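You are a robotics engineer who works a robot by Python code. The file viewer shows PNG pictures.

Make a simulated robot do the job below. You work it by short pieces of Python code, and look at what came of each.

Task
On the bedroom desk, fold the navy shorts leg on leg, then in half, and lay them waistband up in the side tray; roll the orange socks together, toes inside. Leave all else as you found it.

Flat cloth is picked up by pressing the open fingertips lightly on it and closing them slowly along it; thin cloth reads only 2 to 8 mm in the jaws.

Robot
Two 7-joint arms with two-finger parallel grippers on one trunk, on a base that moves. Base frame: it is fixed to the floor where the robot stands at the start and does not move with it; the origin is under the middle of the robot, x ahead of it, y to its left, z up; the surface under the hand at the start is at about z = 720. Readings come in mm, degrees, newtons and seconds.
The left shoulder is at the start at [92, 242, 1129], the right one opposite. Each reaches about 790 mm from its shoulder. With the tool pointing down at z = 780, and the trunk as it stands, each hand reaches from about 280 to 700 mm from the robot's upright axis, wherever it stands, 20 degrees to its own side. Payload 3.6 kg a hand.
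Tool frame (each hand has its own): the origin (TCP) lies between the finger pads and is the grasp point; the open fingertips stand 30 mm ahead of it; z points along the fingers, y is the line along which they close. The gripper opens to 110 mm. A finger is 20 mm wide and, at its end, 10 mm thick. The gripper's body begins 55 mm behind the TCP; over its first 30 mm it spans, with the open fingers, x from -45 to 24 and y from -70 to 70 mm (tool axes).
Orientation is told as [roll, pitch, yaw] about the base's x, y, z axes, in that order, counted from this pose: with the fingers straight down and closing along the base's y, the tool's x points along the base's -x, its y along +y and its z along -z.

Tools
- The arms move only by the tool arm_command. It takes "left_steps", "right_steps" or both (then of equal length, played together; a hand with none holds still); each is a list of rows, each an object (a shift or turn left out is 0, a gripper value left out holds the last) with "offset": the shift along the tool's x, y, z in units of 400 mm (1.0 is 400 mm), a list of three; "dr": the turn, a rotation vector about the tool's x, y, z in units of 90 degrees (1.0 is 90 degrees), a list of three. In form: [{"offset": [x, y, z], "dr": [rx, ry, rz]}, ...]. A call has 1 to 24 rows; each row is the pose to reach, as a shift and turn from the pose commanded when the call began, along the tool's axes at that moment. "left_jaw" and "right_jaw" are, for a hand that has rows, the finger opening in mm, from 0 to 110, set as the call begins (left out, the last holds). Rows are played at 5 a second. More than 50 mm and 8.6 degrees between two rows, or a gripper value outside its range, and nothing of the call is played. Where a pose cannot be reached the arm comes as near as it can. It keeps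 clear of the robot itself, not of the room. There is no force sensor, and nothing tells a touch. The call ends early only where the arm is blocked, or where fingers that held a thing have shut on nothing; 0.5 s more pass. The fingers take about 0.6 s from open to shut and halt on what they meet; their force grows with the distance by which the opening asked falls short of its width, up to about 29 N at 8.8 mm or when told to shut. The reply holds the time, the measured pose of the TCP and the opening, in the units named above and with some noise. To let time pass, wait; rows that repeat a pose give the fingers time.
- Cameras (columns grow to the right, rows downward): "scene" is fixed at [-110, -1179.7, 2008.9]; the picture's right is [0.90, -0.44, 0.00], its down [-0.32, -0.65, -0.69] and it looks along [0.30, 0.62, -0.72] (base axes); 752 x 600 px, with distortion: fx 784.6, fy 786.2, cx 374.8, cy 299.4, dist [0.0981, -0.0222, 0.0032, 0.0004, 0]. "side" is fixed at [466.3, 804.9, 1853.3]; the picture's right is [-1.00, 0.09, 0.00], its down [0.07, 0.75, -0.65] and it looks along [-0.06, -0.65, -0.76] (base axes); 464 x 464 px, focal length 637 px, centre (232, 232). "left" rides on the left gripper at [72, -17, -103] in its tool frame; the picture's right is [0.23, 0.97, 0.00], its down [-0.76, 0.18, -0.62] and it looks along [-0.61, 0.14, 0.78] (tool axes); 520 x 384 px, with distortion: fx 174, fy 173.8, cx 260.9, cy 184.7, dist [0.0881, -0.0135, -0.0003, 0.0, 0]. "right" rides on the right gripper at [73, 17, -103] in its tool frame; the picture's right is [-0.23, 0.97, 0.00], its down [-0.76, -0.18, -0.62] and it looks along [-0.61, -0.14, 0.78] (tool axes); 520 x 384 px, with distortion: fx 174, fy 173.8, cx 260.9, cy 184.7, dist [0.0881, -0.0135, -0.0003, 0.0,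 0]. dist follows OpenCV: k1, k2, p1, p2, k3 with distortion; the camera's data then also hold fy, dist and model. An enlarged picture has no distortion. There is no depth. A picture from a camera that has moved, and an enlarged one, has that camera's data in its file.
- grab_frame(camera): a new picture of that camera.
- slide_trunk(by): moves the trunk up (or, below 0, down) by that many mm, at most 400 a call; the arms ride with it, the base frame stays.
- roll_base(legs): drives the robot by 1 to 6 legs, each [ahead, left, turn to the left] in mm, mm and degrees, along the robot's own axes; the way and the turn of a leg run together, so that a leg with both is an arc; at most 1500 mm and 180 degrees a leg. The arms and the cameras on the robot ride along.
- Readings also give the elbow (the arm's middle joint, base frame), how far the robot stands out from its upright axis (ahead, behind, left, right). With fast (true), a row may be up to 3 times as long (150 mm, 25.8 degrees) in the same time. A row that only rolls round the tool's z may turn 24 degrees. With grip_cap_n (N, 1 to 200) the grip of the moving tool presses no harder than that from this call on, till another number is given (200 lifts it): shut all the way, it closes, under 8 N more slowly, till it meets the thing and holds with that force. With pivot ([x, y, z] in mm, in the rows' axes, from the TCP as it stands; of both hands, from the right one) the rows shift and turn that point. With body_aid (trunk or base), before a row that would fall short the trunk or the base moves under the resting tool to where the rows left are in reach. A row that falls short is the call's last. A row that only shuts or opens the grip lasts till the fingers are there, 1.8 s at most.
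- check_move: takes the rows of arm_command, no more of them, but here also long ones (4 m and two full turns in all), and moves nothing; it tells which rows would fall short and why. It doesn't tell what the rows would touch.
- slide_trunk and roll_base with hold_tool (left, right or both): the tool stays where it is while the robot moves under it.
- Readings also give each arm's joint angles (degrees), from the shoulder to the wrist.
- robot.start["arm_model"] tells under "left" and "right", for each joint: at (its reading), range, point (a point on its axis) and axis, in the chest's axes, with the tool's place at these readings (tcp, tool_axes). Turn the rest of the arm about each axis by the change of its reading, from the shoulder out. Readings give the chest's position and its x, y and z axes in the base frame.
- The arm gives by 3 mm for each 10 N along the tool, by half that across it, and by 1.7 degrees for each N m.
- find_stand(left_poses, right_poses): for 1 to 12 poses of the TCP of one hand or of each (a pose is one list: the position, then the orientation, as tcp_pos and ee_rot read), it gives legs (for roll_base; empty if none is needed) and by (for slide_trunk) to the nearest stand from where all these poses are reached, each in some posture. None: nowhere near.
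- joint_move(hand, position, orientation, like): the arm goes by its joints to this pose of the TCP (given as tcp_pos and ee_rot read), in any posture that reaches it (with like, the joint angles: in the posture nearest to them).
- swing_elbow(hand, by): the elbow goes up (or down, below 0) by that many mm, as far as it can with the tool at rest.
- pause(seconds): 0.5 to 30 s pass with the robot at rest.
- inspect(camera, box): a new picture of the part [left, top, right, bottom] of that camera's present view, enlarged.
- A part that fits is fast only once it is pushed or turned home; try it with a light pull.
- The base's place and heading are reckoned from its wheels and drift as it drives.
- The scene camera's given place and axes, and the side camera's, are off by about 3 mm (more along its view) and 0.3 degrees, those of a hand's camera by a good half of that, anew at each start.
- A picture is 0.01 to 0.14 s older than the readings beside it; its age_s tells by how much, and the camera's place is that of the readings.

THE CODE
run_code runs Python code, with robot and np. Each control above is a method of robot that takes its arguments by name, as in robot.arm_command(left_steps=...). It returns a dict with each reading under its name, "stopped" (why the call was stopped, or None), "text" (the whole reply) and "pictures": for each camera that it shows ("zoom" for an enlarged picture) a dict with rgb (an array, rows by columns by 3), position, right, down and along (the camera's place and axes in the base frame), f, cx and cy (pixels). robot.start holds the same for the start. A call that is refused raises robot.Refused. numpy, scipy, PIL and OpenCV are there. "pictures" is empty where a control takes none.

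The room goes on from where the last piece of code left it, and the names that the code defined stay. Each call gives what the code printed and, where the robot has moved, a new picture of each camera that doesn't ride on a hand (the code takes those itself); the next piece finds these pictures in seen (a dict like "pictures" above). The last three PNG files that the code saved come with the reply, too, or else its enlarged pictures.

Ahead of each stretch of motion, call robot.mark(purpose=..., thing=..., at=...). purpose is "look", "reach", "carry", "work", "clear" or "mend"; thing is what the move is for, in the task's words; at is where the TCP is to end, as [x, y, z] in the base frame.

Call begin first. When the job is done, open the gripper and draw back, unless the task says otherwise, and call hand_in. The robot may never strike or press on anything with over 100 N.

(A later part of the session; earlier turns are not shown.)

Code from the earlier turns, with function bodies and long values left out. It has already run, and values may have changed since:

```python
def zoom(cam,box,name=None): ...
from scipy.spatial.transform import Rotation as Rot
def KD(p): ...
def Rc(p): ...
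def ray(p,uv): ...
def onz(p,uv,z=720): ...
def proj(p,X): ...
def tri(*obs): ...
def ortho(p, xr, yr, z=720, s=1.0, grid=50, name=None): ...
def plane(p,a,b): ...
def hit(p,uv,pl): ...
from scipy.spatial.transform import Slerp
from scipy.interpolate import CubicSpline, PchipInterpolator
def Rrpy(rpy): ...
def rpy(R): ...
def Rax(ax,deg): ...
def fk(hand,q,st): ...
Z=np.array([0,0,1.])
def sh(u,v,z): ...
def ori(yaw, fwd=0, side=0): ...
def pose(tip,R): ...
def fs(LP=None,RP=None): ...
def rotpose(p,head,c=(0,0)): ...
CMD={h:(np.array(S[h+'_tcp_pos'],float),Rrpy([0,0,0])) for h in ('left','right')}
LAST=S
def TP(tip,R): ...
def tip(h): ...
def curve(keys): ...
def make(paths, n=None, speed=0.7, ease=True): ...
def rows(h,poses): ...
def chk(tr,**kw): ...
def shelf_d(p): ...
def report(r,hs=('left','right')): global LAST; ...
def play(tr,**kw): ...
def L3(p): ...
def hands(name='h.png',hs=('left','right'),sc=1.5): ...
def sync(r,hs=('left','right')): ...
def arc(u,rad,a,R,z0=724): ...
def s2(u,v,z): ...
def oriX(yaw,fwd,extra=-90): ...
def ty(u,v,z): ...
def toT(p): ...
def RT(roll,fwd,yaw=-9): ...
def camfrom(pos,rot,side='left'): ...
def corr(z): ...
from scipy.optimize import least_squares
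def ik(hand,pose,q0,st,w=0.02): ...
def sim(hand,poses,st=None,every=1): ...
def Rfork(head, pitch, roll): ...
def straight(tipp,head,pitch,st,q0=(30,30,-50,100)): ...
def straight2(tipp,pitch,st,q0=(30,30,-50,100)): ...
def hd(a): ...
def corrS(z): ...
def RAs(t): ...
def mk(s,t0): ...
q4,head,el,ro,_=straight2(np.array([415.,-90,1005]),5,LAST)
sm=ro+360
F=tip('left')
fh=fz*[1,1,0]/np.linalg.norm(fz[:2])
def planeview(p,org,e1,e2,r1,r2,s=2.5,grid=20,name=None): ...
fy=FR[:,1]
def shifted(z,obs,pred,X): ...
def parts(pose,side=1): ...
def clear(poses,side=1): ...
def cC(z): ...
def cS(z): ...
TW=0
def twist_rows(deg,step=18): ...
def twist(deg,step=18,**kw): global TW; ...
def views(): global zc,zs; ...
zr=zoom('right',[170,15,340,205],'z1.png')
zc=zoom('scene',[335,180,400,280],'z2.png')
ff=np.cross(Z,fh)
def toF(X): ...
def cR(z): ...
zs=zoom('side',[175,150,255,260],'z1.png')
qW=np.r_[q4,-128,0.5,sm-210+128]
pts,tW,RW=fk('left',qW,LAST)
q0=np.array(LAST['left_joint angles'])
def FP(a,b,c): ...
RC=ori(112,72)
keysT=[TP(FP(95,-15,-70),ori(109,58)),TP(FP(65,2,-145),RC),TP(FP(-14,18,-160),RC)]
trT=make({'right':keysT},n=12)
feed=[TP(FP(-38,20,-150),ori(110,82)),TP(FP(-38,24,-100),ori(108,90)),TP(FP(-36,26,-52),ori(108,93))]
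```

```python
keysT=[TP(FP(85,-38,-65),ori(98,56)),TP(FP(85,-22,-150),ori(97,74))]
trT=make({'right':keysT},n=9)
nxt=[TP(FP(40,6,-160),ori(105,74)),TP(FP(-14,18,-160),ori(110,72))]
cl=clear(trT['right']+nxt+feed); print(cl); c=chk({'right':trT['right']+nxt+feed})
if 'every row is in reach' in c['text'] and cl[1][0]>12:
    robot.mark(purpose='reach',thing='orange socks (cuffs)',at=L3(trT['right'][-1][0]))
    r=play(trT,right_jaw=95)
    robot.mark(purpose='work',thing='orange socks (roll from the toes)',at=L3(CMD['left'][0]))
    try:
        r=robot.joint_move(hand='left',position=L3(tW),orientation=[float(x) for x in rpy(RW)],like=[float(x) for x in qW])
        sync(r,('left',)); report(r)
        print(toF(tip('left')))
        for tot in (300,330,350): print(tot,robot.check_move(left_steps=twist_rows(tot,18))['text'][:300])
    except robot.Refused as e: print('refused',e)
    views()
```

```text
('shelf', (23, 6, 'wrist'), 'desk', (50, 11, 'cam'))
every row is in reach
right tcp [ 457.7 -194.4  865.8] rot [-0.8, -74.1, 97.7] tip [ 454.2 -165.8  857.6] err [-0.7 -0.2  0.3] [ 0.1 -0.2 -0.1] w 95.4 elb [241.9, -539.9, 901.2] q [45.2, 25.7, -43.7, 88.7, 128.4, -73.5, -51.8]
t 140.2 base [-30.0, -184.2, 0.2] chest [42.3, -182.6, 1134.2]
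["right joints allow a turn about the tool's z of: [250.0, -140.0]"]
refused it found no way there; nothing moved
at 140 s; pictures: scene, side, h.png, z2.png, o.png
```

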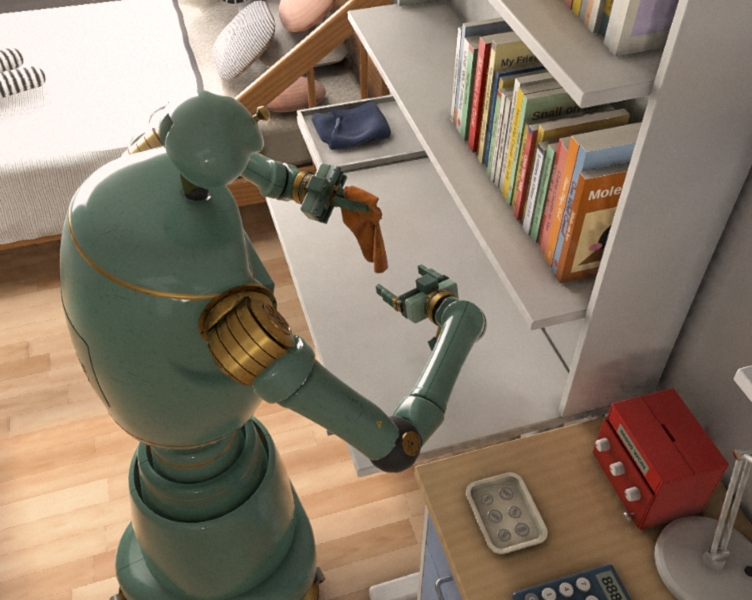

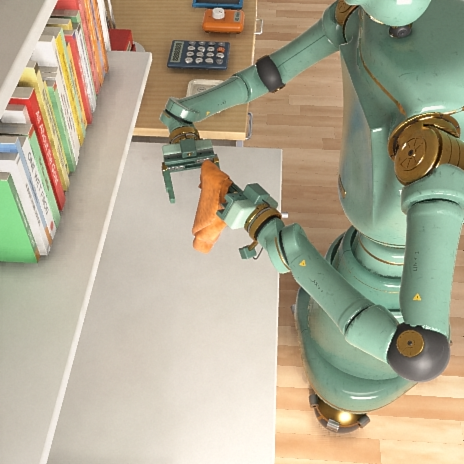

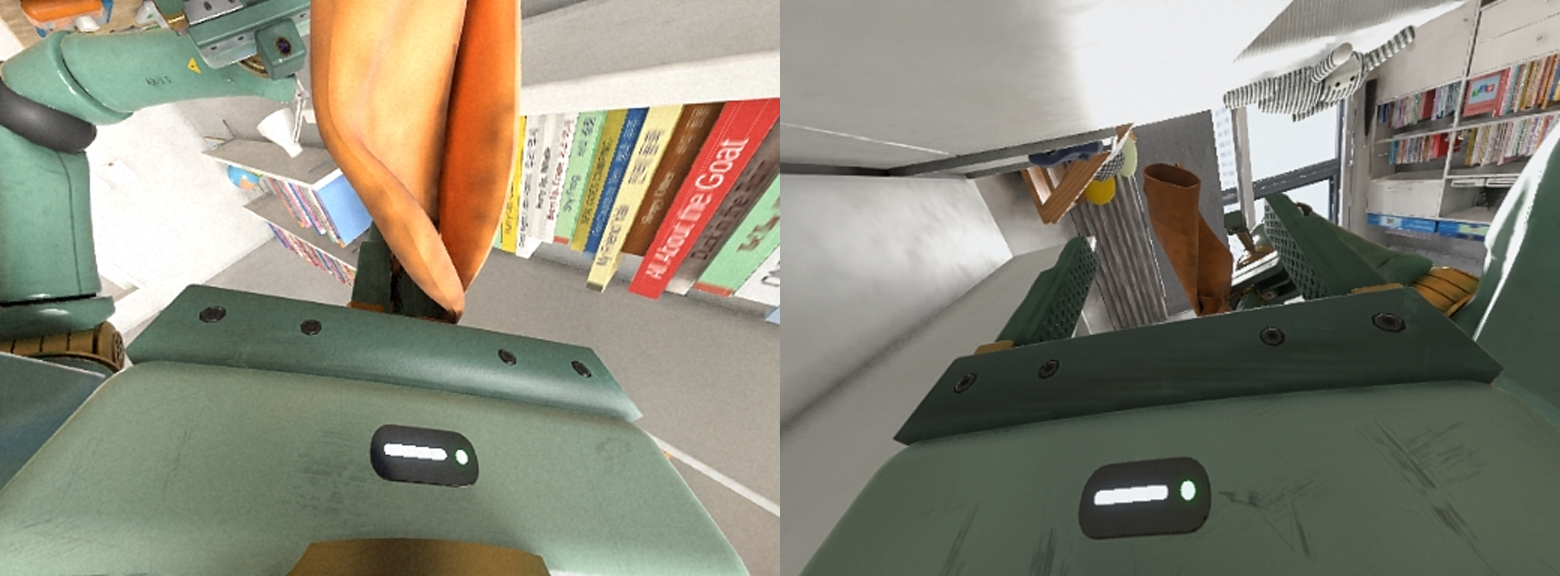

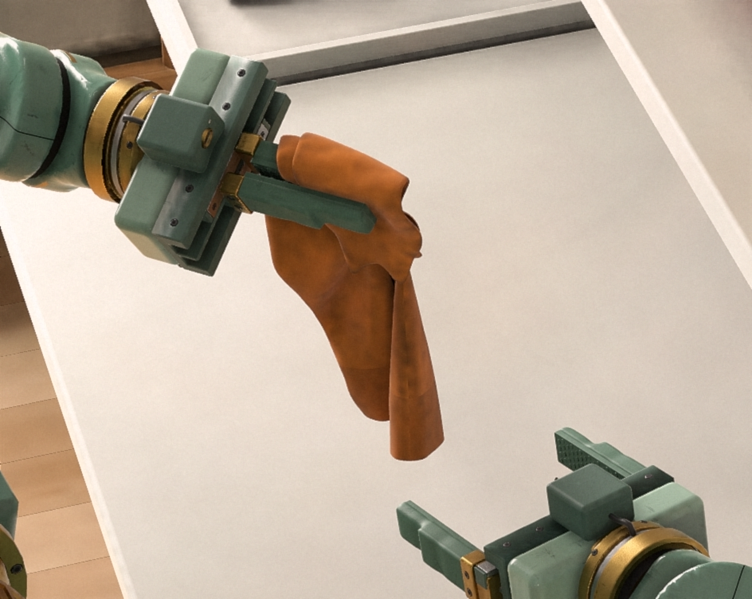

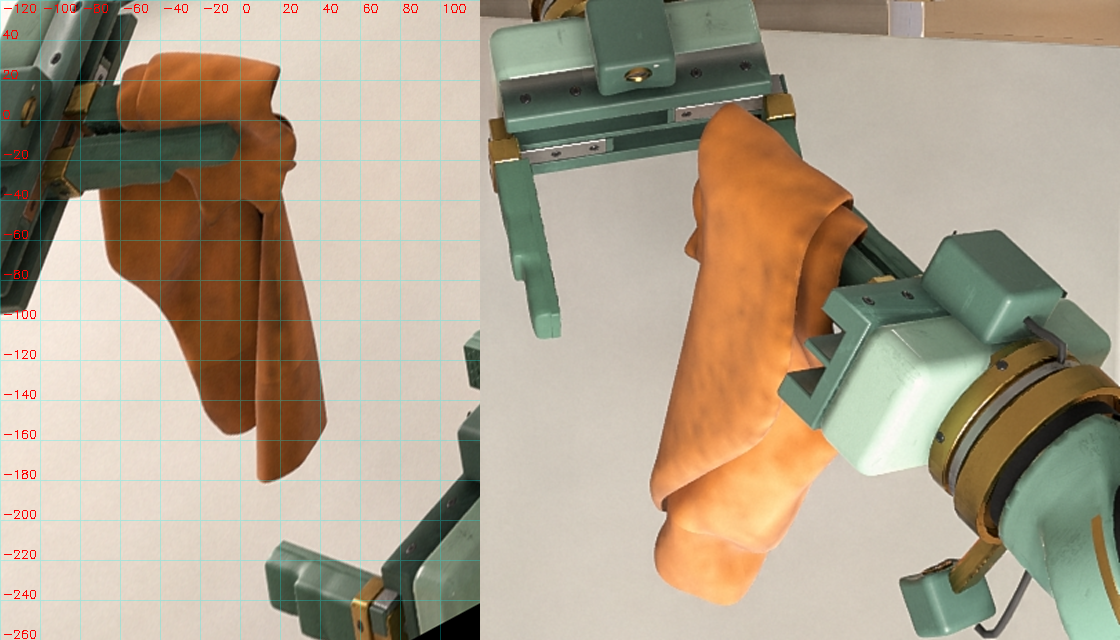

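```python
qc=np.array(LAST['left_joint angles']); _,tc,Rcur=fk('left',qc,LAST)
def ikfix(pose,q5,q6s,qinit):
    def f(x):
        q=np.r_[x[:4],q5,x[4],x[5]]; _,t,R=fk('left',q,LAST)
        return np.r_[t-pose[0],200*Rot.from_matrix(R@pose[1].T).as_rotvec()]
    s=least_squares(f,np.r_[qinit[:4],q6s,25-q5]); q=np.r_[s.x[:4],q5,s.x[4:]]
    return q.round(1),round(float(np.linalg.norm(s.fun)),1),fk('left',q,LAST)[0][3].round()
for q5 in (-140,-120,-100,-90,-80,-70,-60):
    print(ikfix((tc,Rcur),q5,-10,qc),ikfix((tc,Rcur),q5,10,[10,50,-25,135]))
```

```text
(array([  23.6,   60.2,  -36.6,  135.8, -140. ,    0.9,  165.2]), 0.0, array([118., 322., 969.])) (array([  23.6,   60.2,  -36.6,  135.8, -140. ,    0.9,  165.2]), 0.0, array([118., 322., 969.]))
(array([  23. ,   59.7,  -35.8,  135.8, -120. ,    1.4,  144.8]), 0.0, array([116., 320., 967.])) (array([  23. ,   59.7,  -35.8,  135.8, -120. ,    1.4,  144.8]), 0.0, array([116., 320., 967.]))
(array([  19.8,   57.3,  -31.6,  135.8, -100. ,    4.9,  122. ]), 0.0, array([110., 314., 955.])) (array([  19.8,   57.3,  -31.6,  135.8, -100. ,    4.9,  122. ]), 0.0, array([110., 314., 955.]))
(array([ 24.1,  60.5, -37.2, 135.5, -90. ,   0. , 115.8]), 1.2, array([118., 323., 971.])) (array([ 24.1,  60.5, -37.2, 135.5, -90. ,   0. , 115.8]), 1.2, array([118., 323., 971.]))
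(array([ 29.7,  63.5, -44.2, 135.8, -80. ,  -4.9, 109.7]), 0.0, array([128., 330., 988.])) (array([ 29.7,  63.5, -44.2, 135.8, -80. ,  -4.9, 109.7]), 0.0, array([128., 330., 988.]))
(array([ 26.3,  61.8, -40. , 135.8, -70. ,  -2.1,  97.4]), 0.0, array([122., 326., 978.])) (array([ 26.3,  61.8, -40. , 135.8, -70. ,  -2.1,  97.4]), 0.0, array([122., 326., 978.]))
(array([ 25.4,  61.3, -38.9, 135.8, -60. ,  -1.4,  86.9]), 0.0, array([121., 324., 975.])) (array([ 25.4,  61.3, -38.9, 135.8, -60. ,  -1.4,  86.9]), 0.0, array([121., 324., 975.]))
at 140 s; pictures: none, as the robot has not moved
```

```python
def twist_poses(deg,dh0,dh1,dp0=0,dp1=0,n=24,ramp=60):
    p0,Rs=CMD['left']; t0=p0+30*Rs[:,2]; out=[]
    for i in range(1,n+1):
        a=deg*i/n; k=min(1,a/ramp); s=i/n
        dh=k*(dh0+(dh1-dh0)*s); dp=k*(dp0+(dp1-dp0)*s)
        R=Rax(Z,dh)@Rax(-ff,dp)@Rs@Rax([0,0,1],a); out.append(TP(t0,R))
    return out
def rows_unwrapped(h,poses):
    rw=rows(h,poses); prev=np.zeros(3)
    for w in rw:
        v=np.array(w['dr']); n=np.linalg.norm(v)
        if n>1e-6:
            alt=v*(n-4)/n
            if np.linalg.norm(alt-prev)<np.linalg.norm(v-prev): v=alt
        w['dr']=[float(x) for x in v]; prev=v
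    return rw
for dh in (0,6,-6,12,-12):
    for deg in (180,290):
        t=robot.check_move(left_steps=rows_unwrapped('left',twist_poses(deg,dh,dh)))['text']
        print(dh,deg,t[:210])
```

```text
0 180 every row is in reach
0 290 every row is in reach
6 180 left hand would fall short: row 13, 14, 15, 16, 17, 18, 19, 20, 21, 22, 23, 24 (row 13: joint 3, 7 at its end (1 is at the shoulder); short by 1.0 mm and 10.0 degrees; another posture of the arm reaches the las
6 290 left hand would fall short: row 8, 9, 10, 11, 12, 13, 14, 15, 16, 17 (row 8: joint 3, 7 at its end (1 is at the shoulder); short by 0.0 mm and 9.0 degrees; another posture of the arm reaches the last pose; with
-6 180 every row is in reach
-6 290 left hand would fall short: row 23, 24 (row 23: joint 7 at its end (1 is at the shoulder); short by 2.0 mm and 10.0 degrees; another posture of the arm reaches the last pose; with body_aid the robot looks for a
12 180 left hand would fall short: row 11, 12, 13, 14, 15, 16, 17, 18, 19, 20, 21, 22, 23, 24 (row 11: joint 3, 4, 7 at its end (1 is at the shoulder); short by 1.0 mm and 7.0 degrees; another posture of the arm reach
12 290 left hand would fall short: row 7, 8, 9, 10, 11, 12, 13, 14, 15, 16, 17, 18, 19, 20, 21, 22 (row 7: joint 3, 4, 7 at its end (1 is at the shoulder); short by 2.0 mm and 8.0 degrees; another posture of the arm r
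-12 180 every row is in reach
-12 290 left hand would fall short: row 22, 23, 24 (row 22: joint 7 at its end (1 is at the shoulder); short by 0.0 mm and 9.0 degrees; another posture of the arm reaches the last pose; with body_aid the robot looks fo
at 140 s; pictures: scene, side
```

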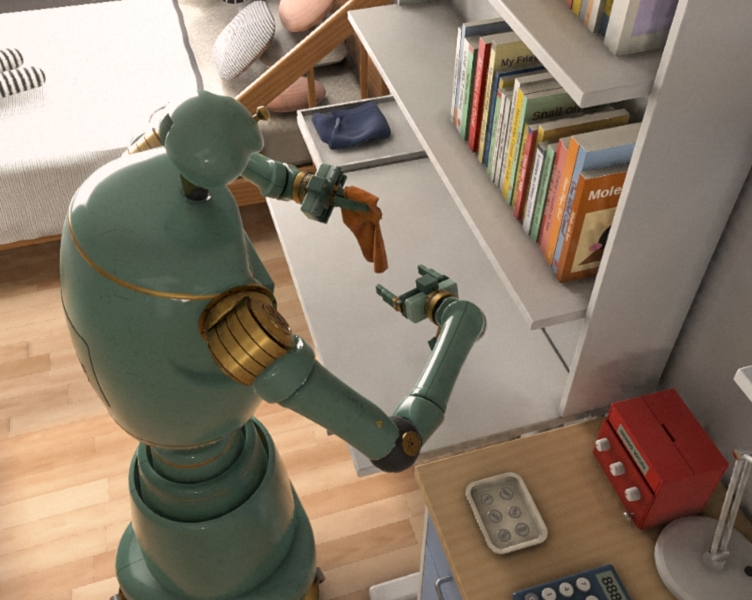

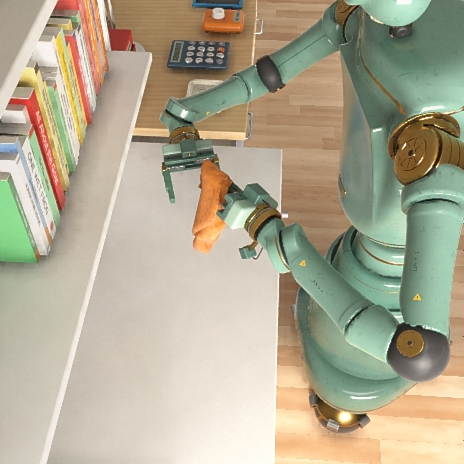

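```python
for d0,d1,deg in ((-3,-3,280),(-6,2,320),(-8,4,340),(0,0,330)):
    print(d0,d1,deg,robot.check_move(left_steps=rows_unwrapped('left',twist_poses(deg,d0,d1)))['text'][:140])
sync(LAST,('right',))
RC=ori(110,72)
trU=make({'right':[TP(FP(42,4,-158),ori(104,74)),TP(FP(-14,16,-160),RC)]},n=7)
print(clear(trU['right'])); c=chk(trU)
if 'every row is in reach' in c['text']:
    robot.mark(purpose='reach',thing='orange socks (cuffs)',at=L3(trU['right'][-1][0]))
    r=play(trU)
    views()
```

```text
-3 -3 280 left hand would fall short: row 24 (row 24: joint 7 at its end (1 is at the shoulder); short by 2.0 mm and 6.0 degrees; another posture of t
-6 2 320 left hand would fall short: row 24 (row 24: joint 3, 7 at its end (1 is at the shoulder); short by 2.0 mm and 13.0 degrees; another posture 
-8 4 340 left hand would fall short: row 22, 23, 24 (row 22: joint 3, 7 at its end (1 is at the shoulder); short by 1.0 mm and 6.0 degrees; another p
0 0 330 left hand would fall short: row 23, 24 (row 23: joint 3, 7 at its end (1 is at the shoulder); short by 1.0 mm and 6.0 degrees; another postu
('shelf', (41, 4, 'wrist'), 'desk', (65, 3, 'cam'))
every row is in reach
right tcp [440.6 -88.6 856.6] rot [1.0, -71.8, 109.2] tip [430.7 -61.9 847.2] err [0.1 0.5 0.1] [-0.3  0.2  0.2] w 95.4 elb [285.0, -449.0, 912.1] q [53.6, 9.0, -51.9, 73.1, 128.3, -81.2, -52.8]
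t 142.0 base [-30.0, -184.2, 0.2] chest [42.5, -182.5, 1134.2]
["right joints allow a turn about the tool's z of: [250.0, -130.0]"]
at 142 s; pictures: scene, side, h.png, z2.png, o.png
```

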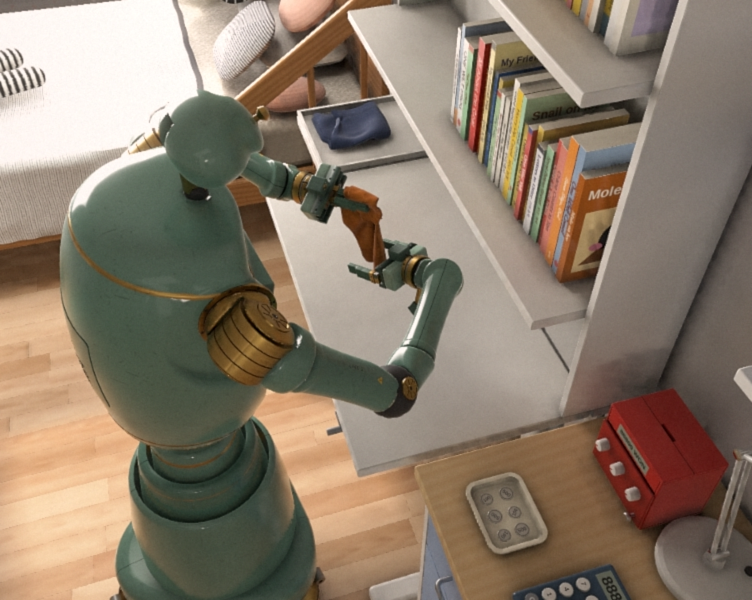

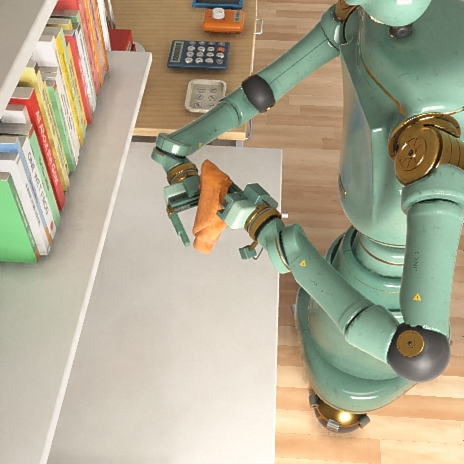

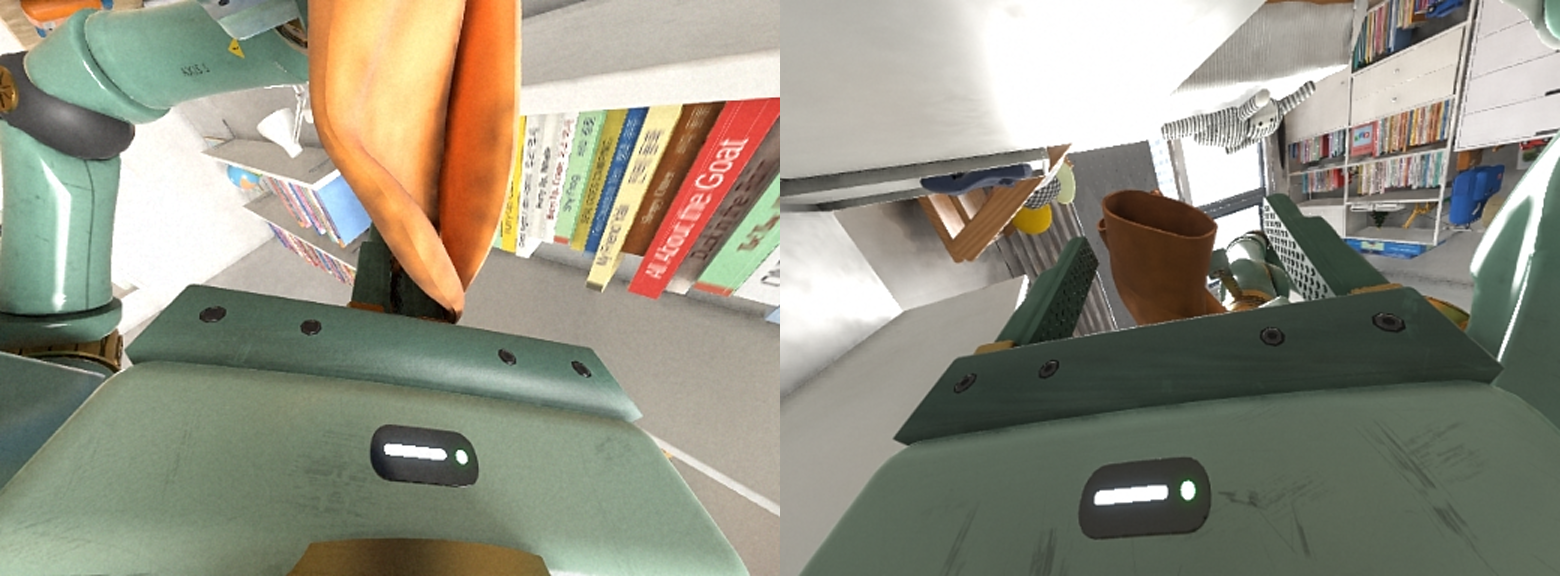

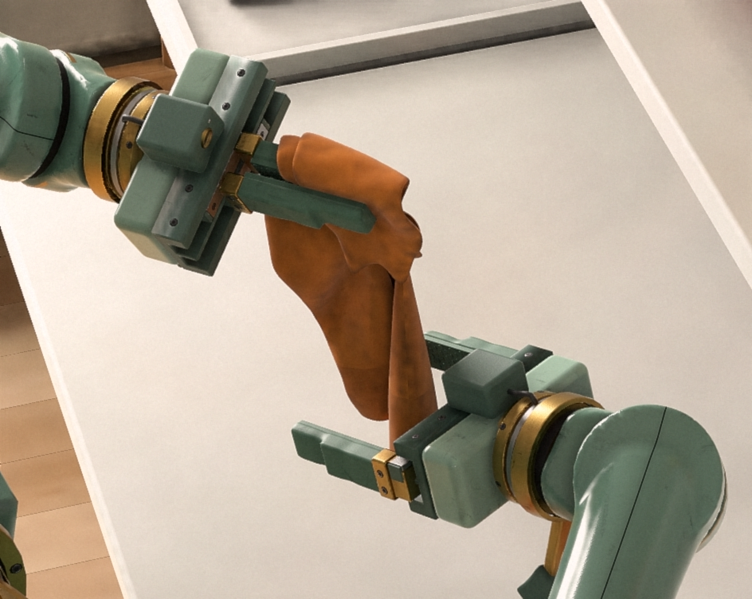

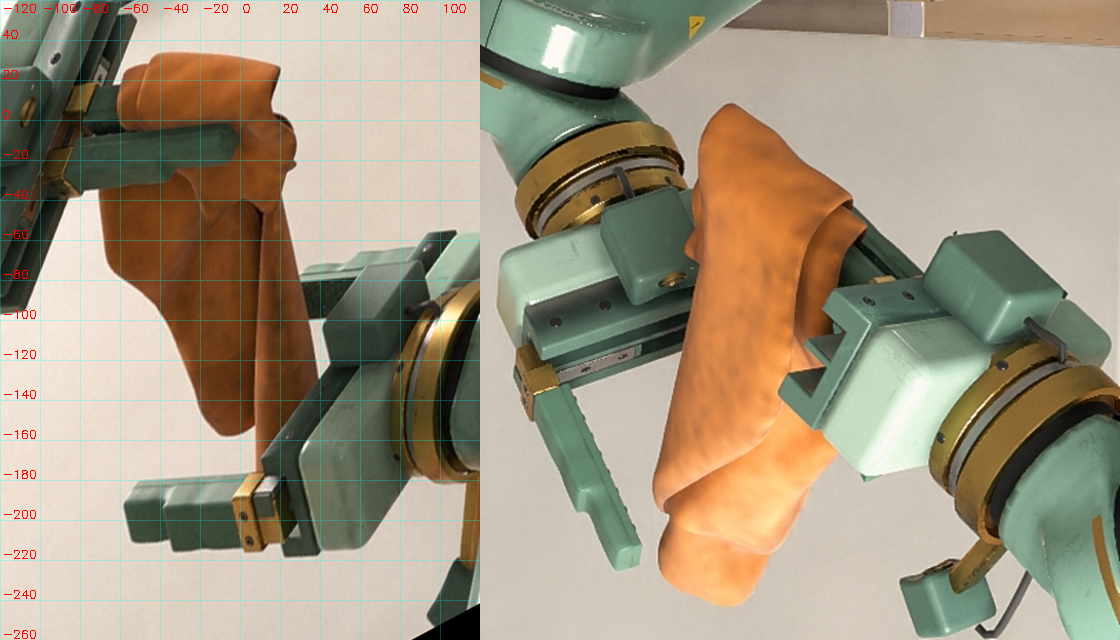

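```python
trV=make({'right':[TP(FP(-24,22,-160),RC)]},n=3); trV['right']+=[trV['right'][-1]]*5
robot.mark(purpose='reach',thing='orange socks (cuffs)',at=L3(trV['right'][-1][0]))
r=play(trV,right_jaw=0,grip_cap_n=12)
views()
```

```text
right tcp [440.2 -76.8 856.3] rot [1.2, -72.1, 109.0] tip [430.3 -50.  847.1] err [ 0.4  0.6 -0.2] [-0.   0.4  0.1] w 51.8 elb [286.0, -439.8, 912.0] q [53.8, 7.2, -52.1, 71.6, 127.6, -80.7, -53.2]
t 144.2 base [-30.0, -184.2, 0.2] chest [42.6, -182.4, 1134.2]
["right joints allow a turn about the tool's z of: [250.0, -130.0]"]
at 146 s; pictures: scene, side, h.png, z2.png, o.png
```

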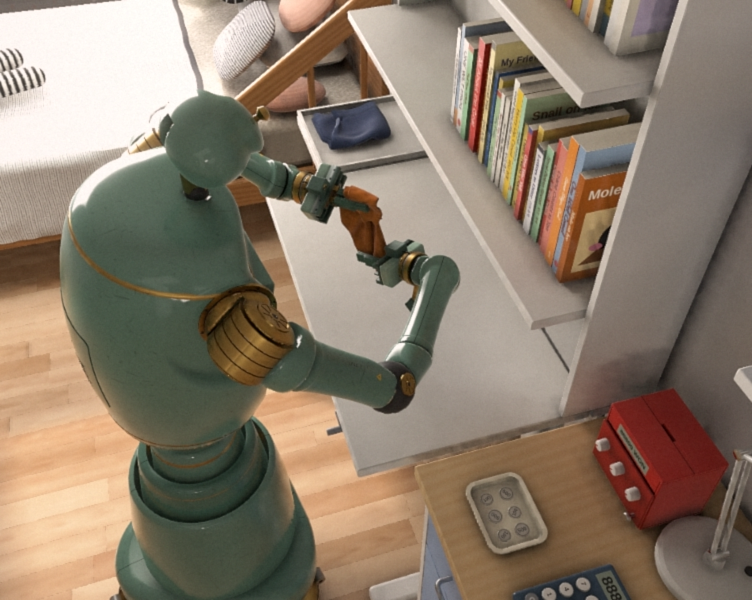

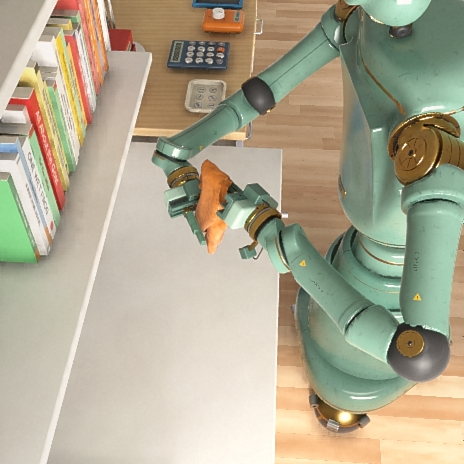

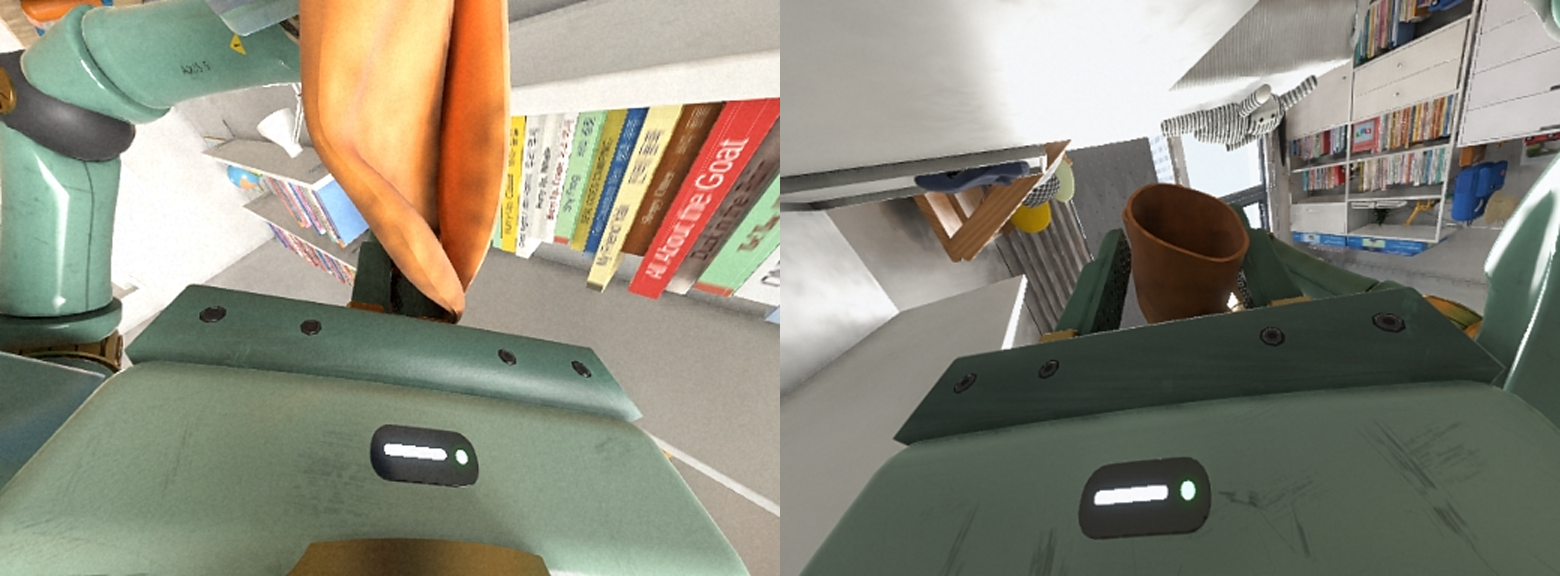

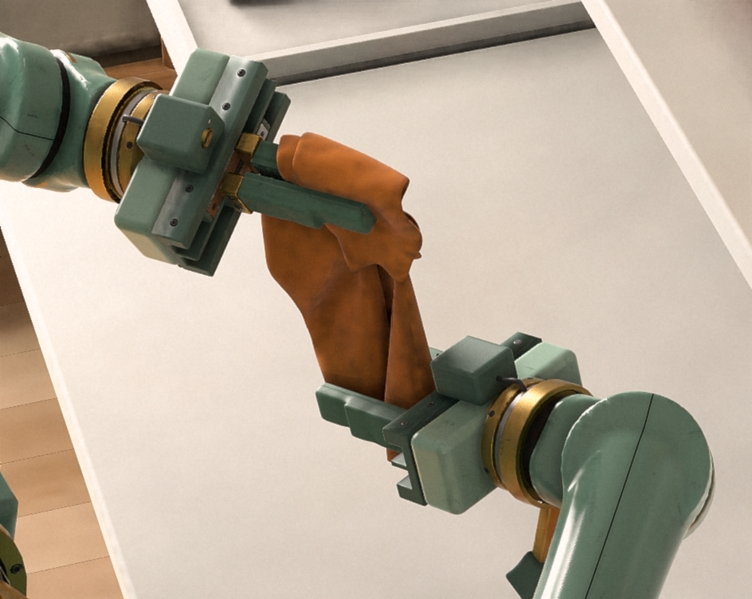

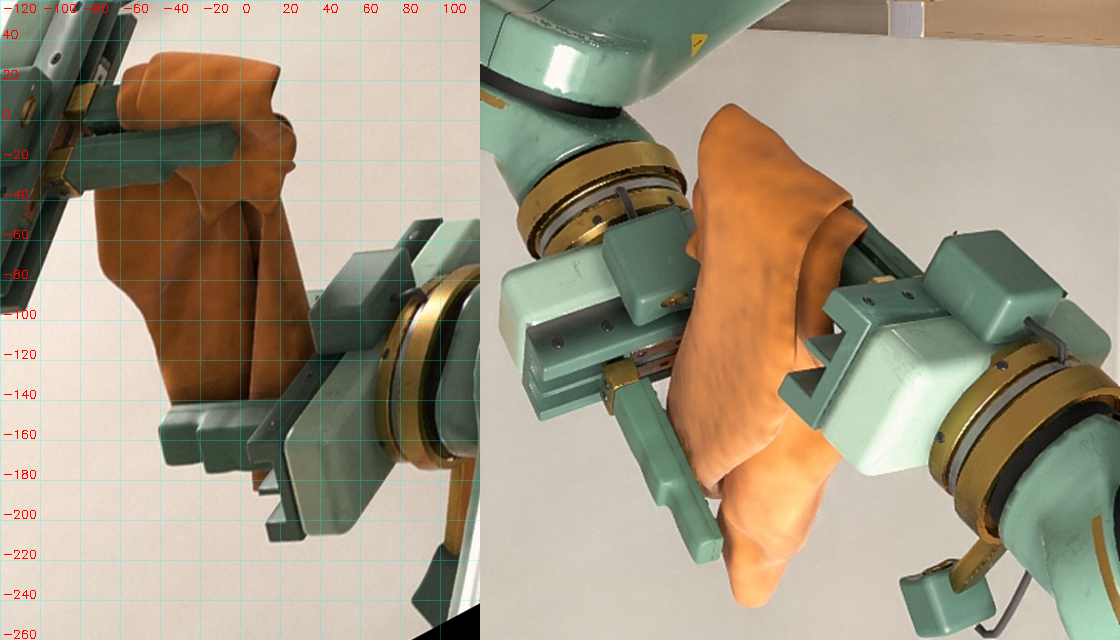

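```python
trW=make({'right':[TP(FP(-62,24,-156),ori(110,84))]},n=6); trW['right']=[CMD['right']]*2+trW['right']
print(clear(trW['right']))
robot.mark(purpose='work',thing='orange socks (roll from the toes)',at=L3(trW['right'][-1][0]))
r=play(trW,right_jaw=0,grip_cap_n=12)
views()
```

```text
('shelf', (46, 1, 'wrist'), 'desk', (38, 7, 'cam'))
right tcp [419.9 -46.1 854.6] rot [3.0, -83.8, 107.2] tip [409.6 -18.1 851.4] err [-0.7 -0.   0.3] [-0.3  0.2  0.2] w 3.8 elb [264.0, -409.9, 891.0] q [47.9, 1.5, -48.2, 67.1, 132.4, -80.1, -62.0]
t 147.6 base [-30.0, -184.2, 0.2] chest [42.4, -182.5, 1134.2]
["right joints allow a turn about the tool's z of: [250.0, -120.0]"]
at 149 s; pictures: scene, side, h.png, z2.png, o.png
```

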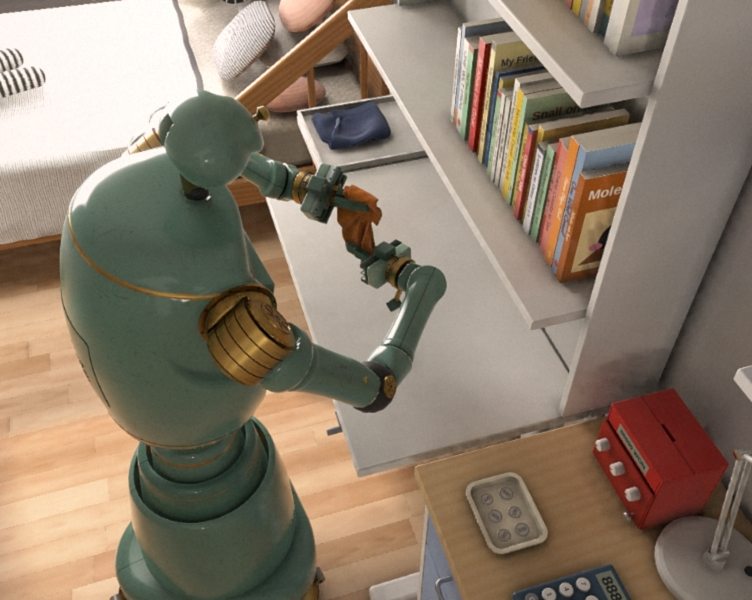

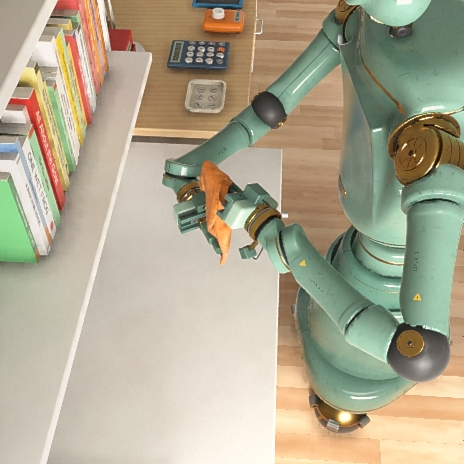

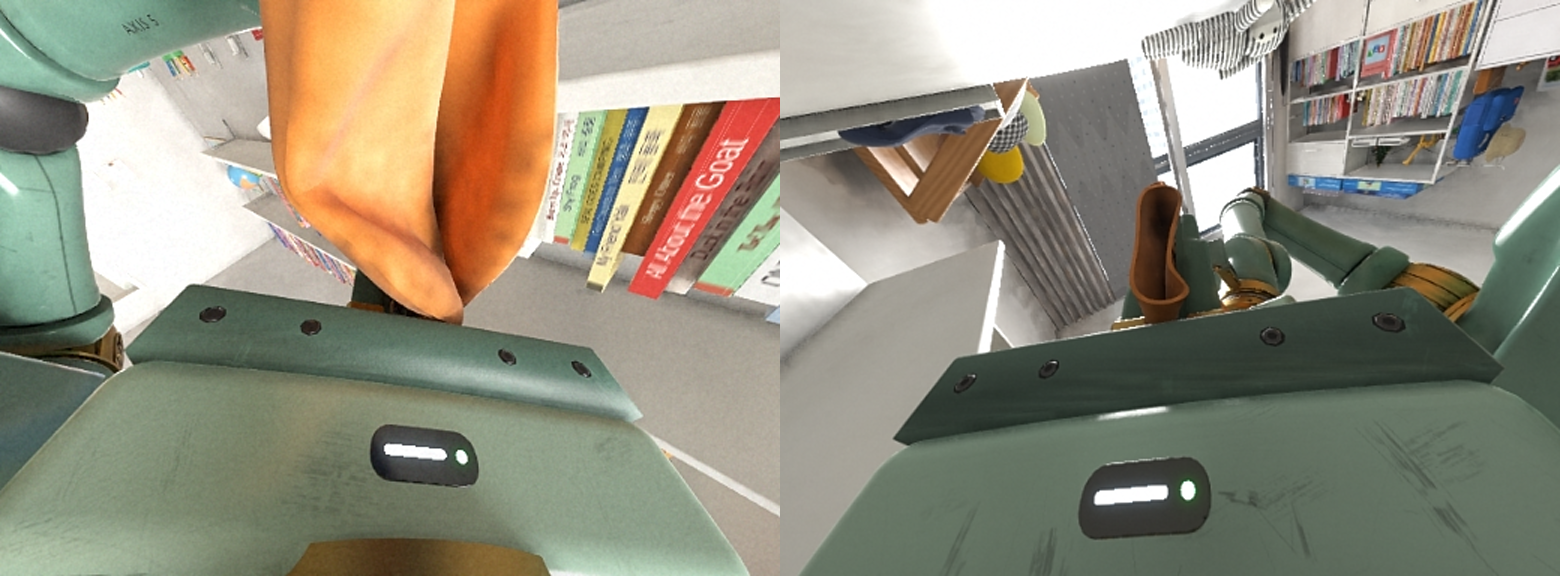

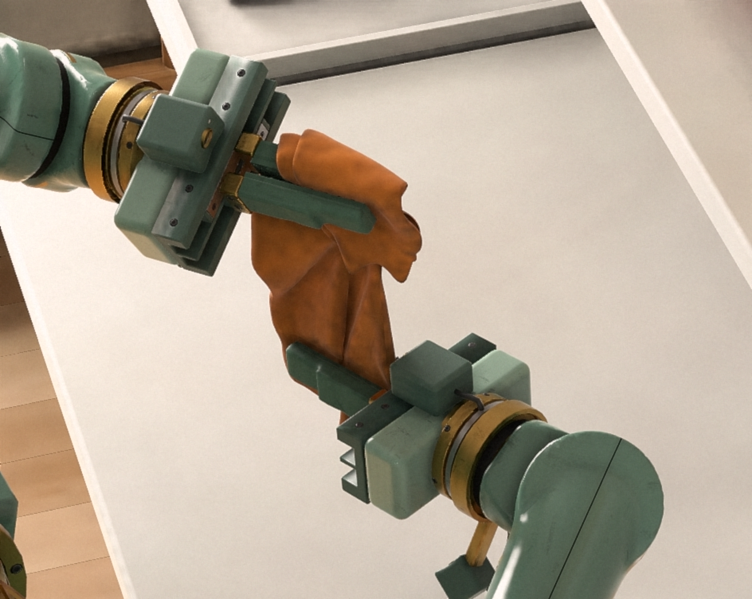

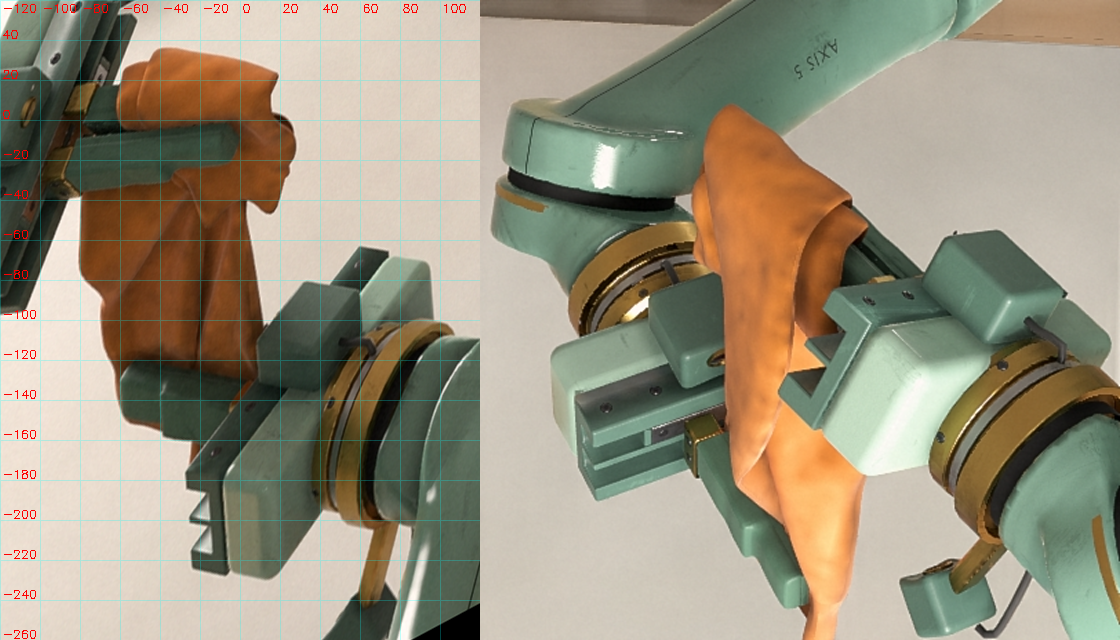

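```python
def wind(deg,keysR,dh=0.0,step=8.0,go=True):
    global TW
    n=int(np.ceil(deg/step*1.12)); x=np.arange(1,n+1)/n; s=0.75*x+0.25*(3*x**2-2*x**3)
    p0,Rs=CMD['left']; t0=p0+30*Rs[:,2]
    if dh==0: L=[(p0,Rs@Rax([0,0,1],deg*k)) for k in s]
    else: L=[TP(t0,Rax(Z,dh*k)@Rs@Rax([0,0,1],deg*k)) for k in s]
    pos,rots,d=curve([CMD['right']]+keysR); t=np.linspace(0,1,len(pos))
    pp=PchipInterpolator(t,pos)(s) if len(t)>2 else pos[0]+s[:,None]*(pos[1]-pos[0])
    Rr=list(zip(pp,Slerp(t,rots)(np.clip(s,0,1)).as_matrix()))
    tr={'left':L,'right':Rr}; print(clear(Rr)); c=chk(tr)
    if go and 'every row is in reach' in c['text']:
        r=play(tr); TW+=deg; print('TW',TW); return r
robot.mark(purpose='work',thing='orange socks (roll from the toes)',at=L3(CMD['left'][0]))
r=wind(96,[TP(FP(-50,26,-122),ori(110,88))],step=12)
views()
```

```text
('shelf', (69, 8, 'wrist'), 'desk', (40, 0, 'cam'))
every row is in reach
left tcp [ 403.9  -61.6 1004. ] rot [97.1, 34.6, -141.7] tip [ 420.7  -86.3 1007.1] err [ 0.3 -0.1 -0.3] [-0.1 -0.   0.1] w 4.2 elb [148.9, 340.1, 1023.9] q [46.4, 68.5, -63.6, 136.0, 92.7, 15.4, -166.7]
right tcp [428.8 -54.8 886.4] rot [8.5, -87.6, 101.5] tip [418.5 -26.6 885.2] err [-0.2  0.2  0.2] [-0.5  0.2 -0. ] w 3.8 elb [269.3, -415.0, 894.2] q [48.9, 2.4, -46.1, 69.4, 136.2, -81.4, -59.7]
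t 151.0 base [-30.0, -184.2, 0.2] chest [42.8, -182.5, 1133.7]
["left joints allow a turn about the tool's z of: [10.0, -360.0]", "right joints allow a turn about the tool's z of: [250.0, -120.0]"]
TW 306
at 152 s; pictures: scene, side, h.png, z2.png, o.png
```

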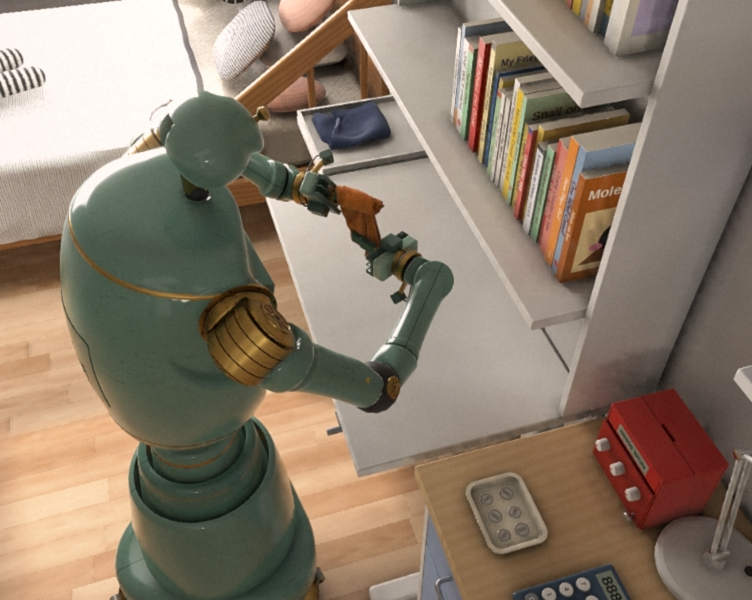

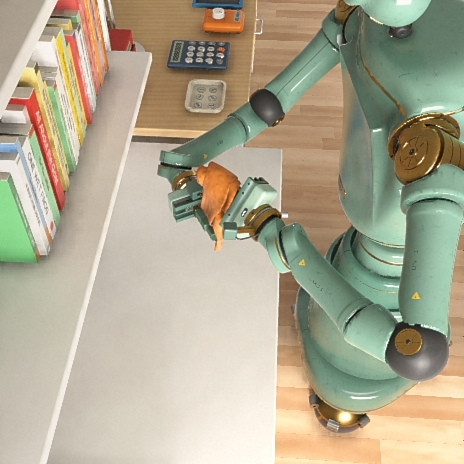

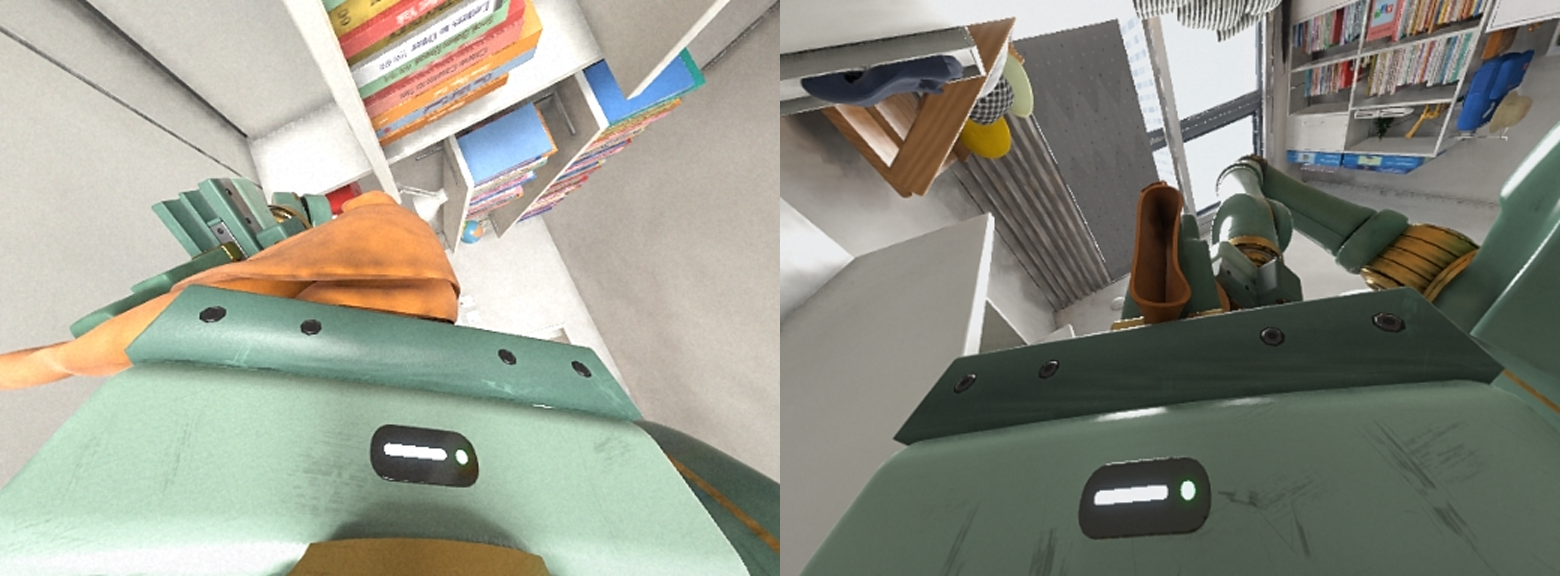

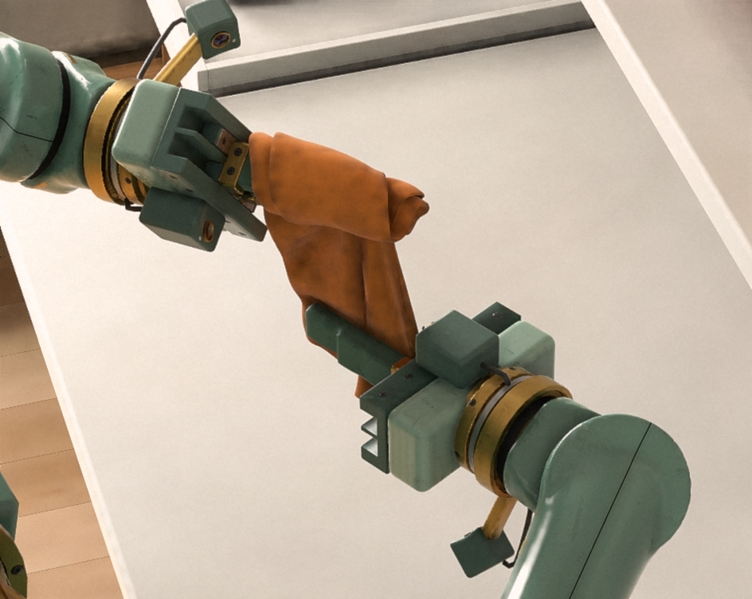

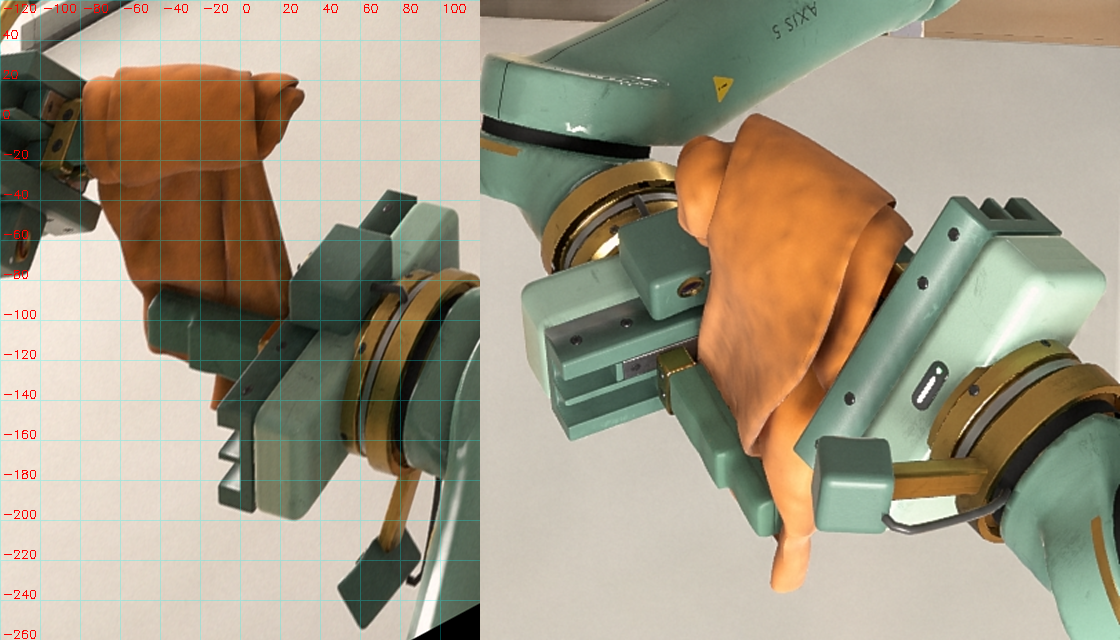

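```python
robot.mark(purpose='work',thing='orange socks (roll from the toes)',at=L3(CMD['left'][0]))
r=wind(96,[TP(FP(-34,28,-84),ori(110,88))],dh=-3,step=7)
views()
```

```text
('shelf', (33, 15, 'wrist'), 'desk', (63, 0, 'cam'))
every row is in reach
left tcp [ 405.2  -60.8 1004.2] rot [-98.7, 48.9, 24.6] tip [ 420.7  -86.3 1007.2] err [ 0.3 -0.1 -0.1] [0.  0.1 0. ] w 4.2 elb [127.0, 326.9, 981.0] q [28.1, 62.4, -40.3, 134.2, -0.8, 3.4, -164.9]
right tcp [439.8 -66.2 924.9] rot [8.4, -87.6, 101.6] tip [429.5 -38.  923.7] err [0.1 1.  0.7] [-0.5  0.2 -0. ] w 3.8 elb [281.9, -427.0, 904.9] q [52.0, 4.6, -45.4, 73.7, 137.3, -81.2, -54.1]
t 156.4 base [-30.0, -184.2, 0.2] chest [42.7, -182.6, 1133.0]
["left joints allow a turn about the tool's z of: [80.0, -360.0]", "right joints allow a turn about the tool's z of: [240.0, -130.0]"]
TW 402
at 156 s; pictures: scene, side, h.png, z2.png, o.png
```

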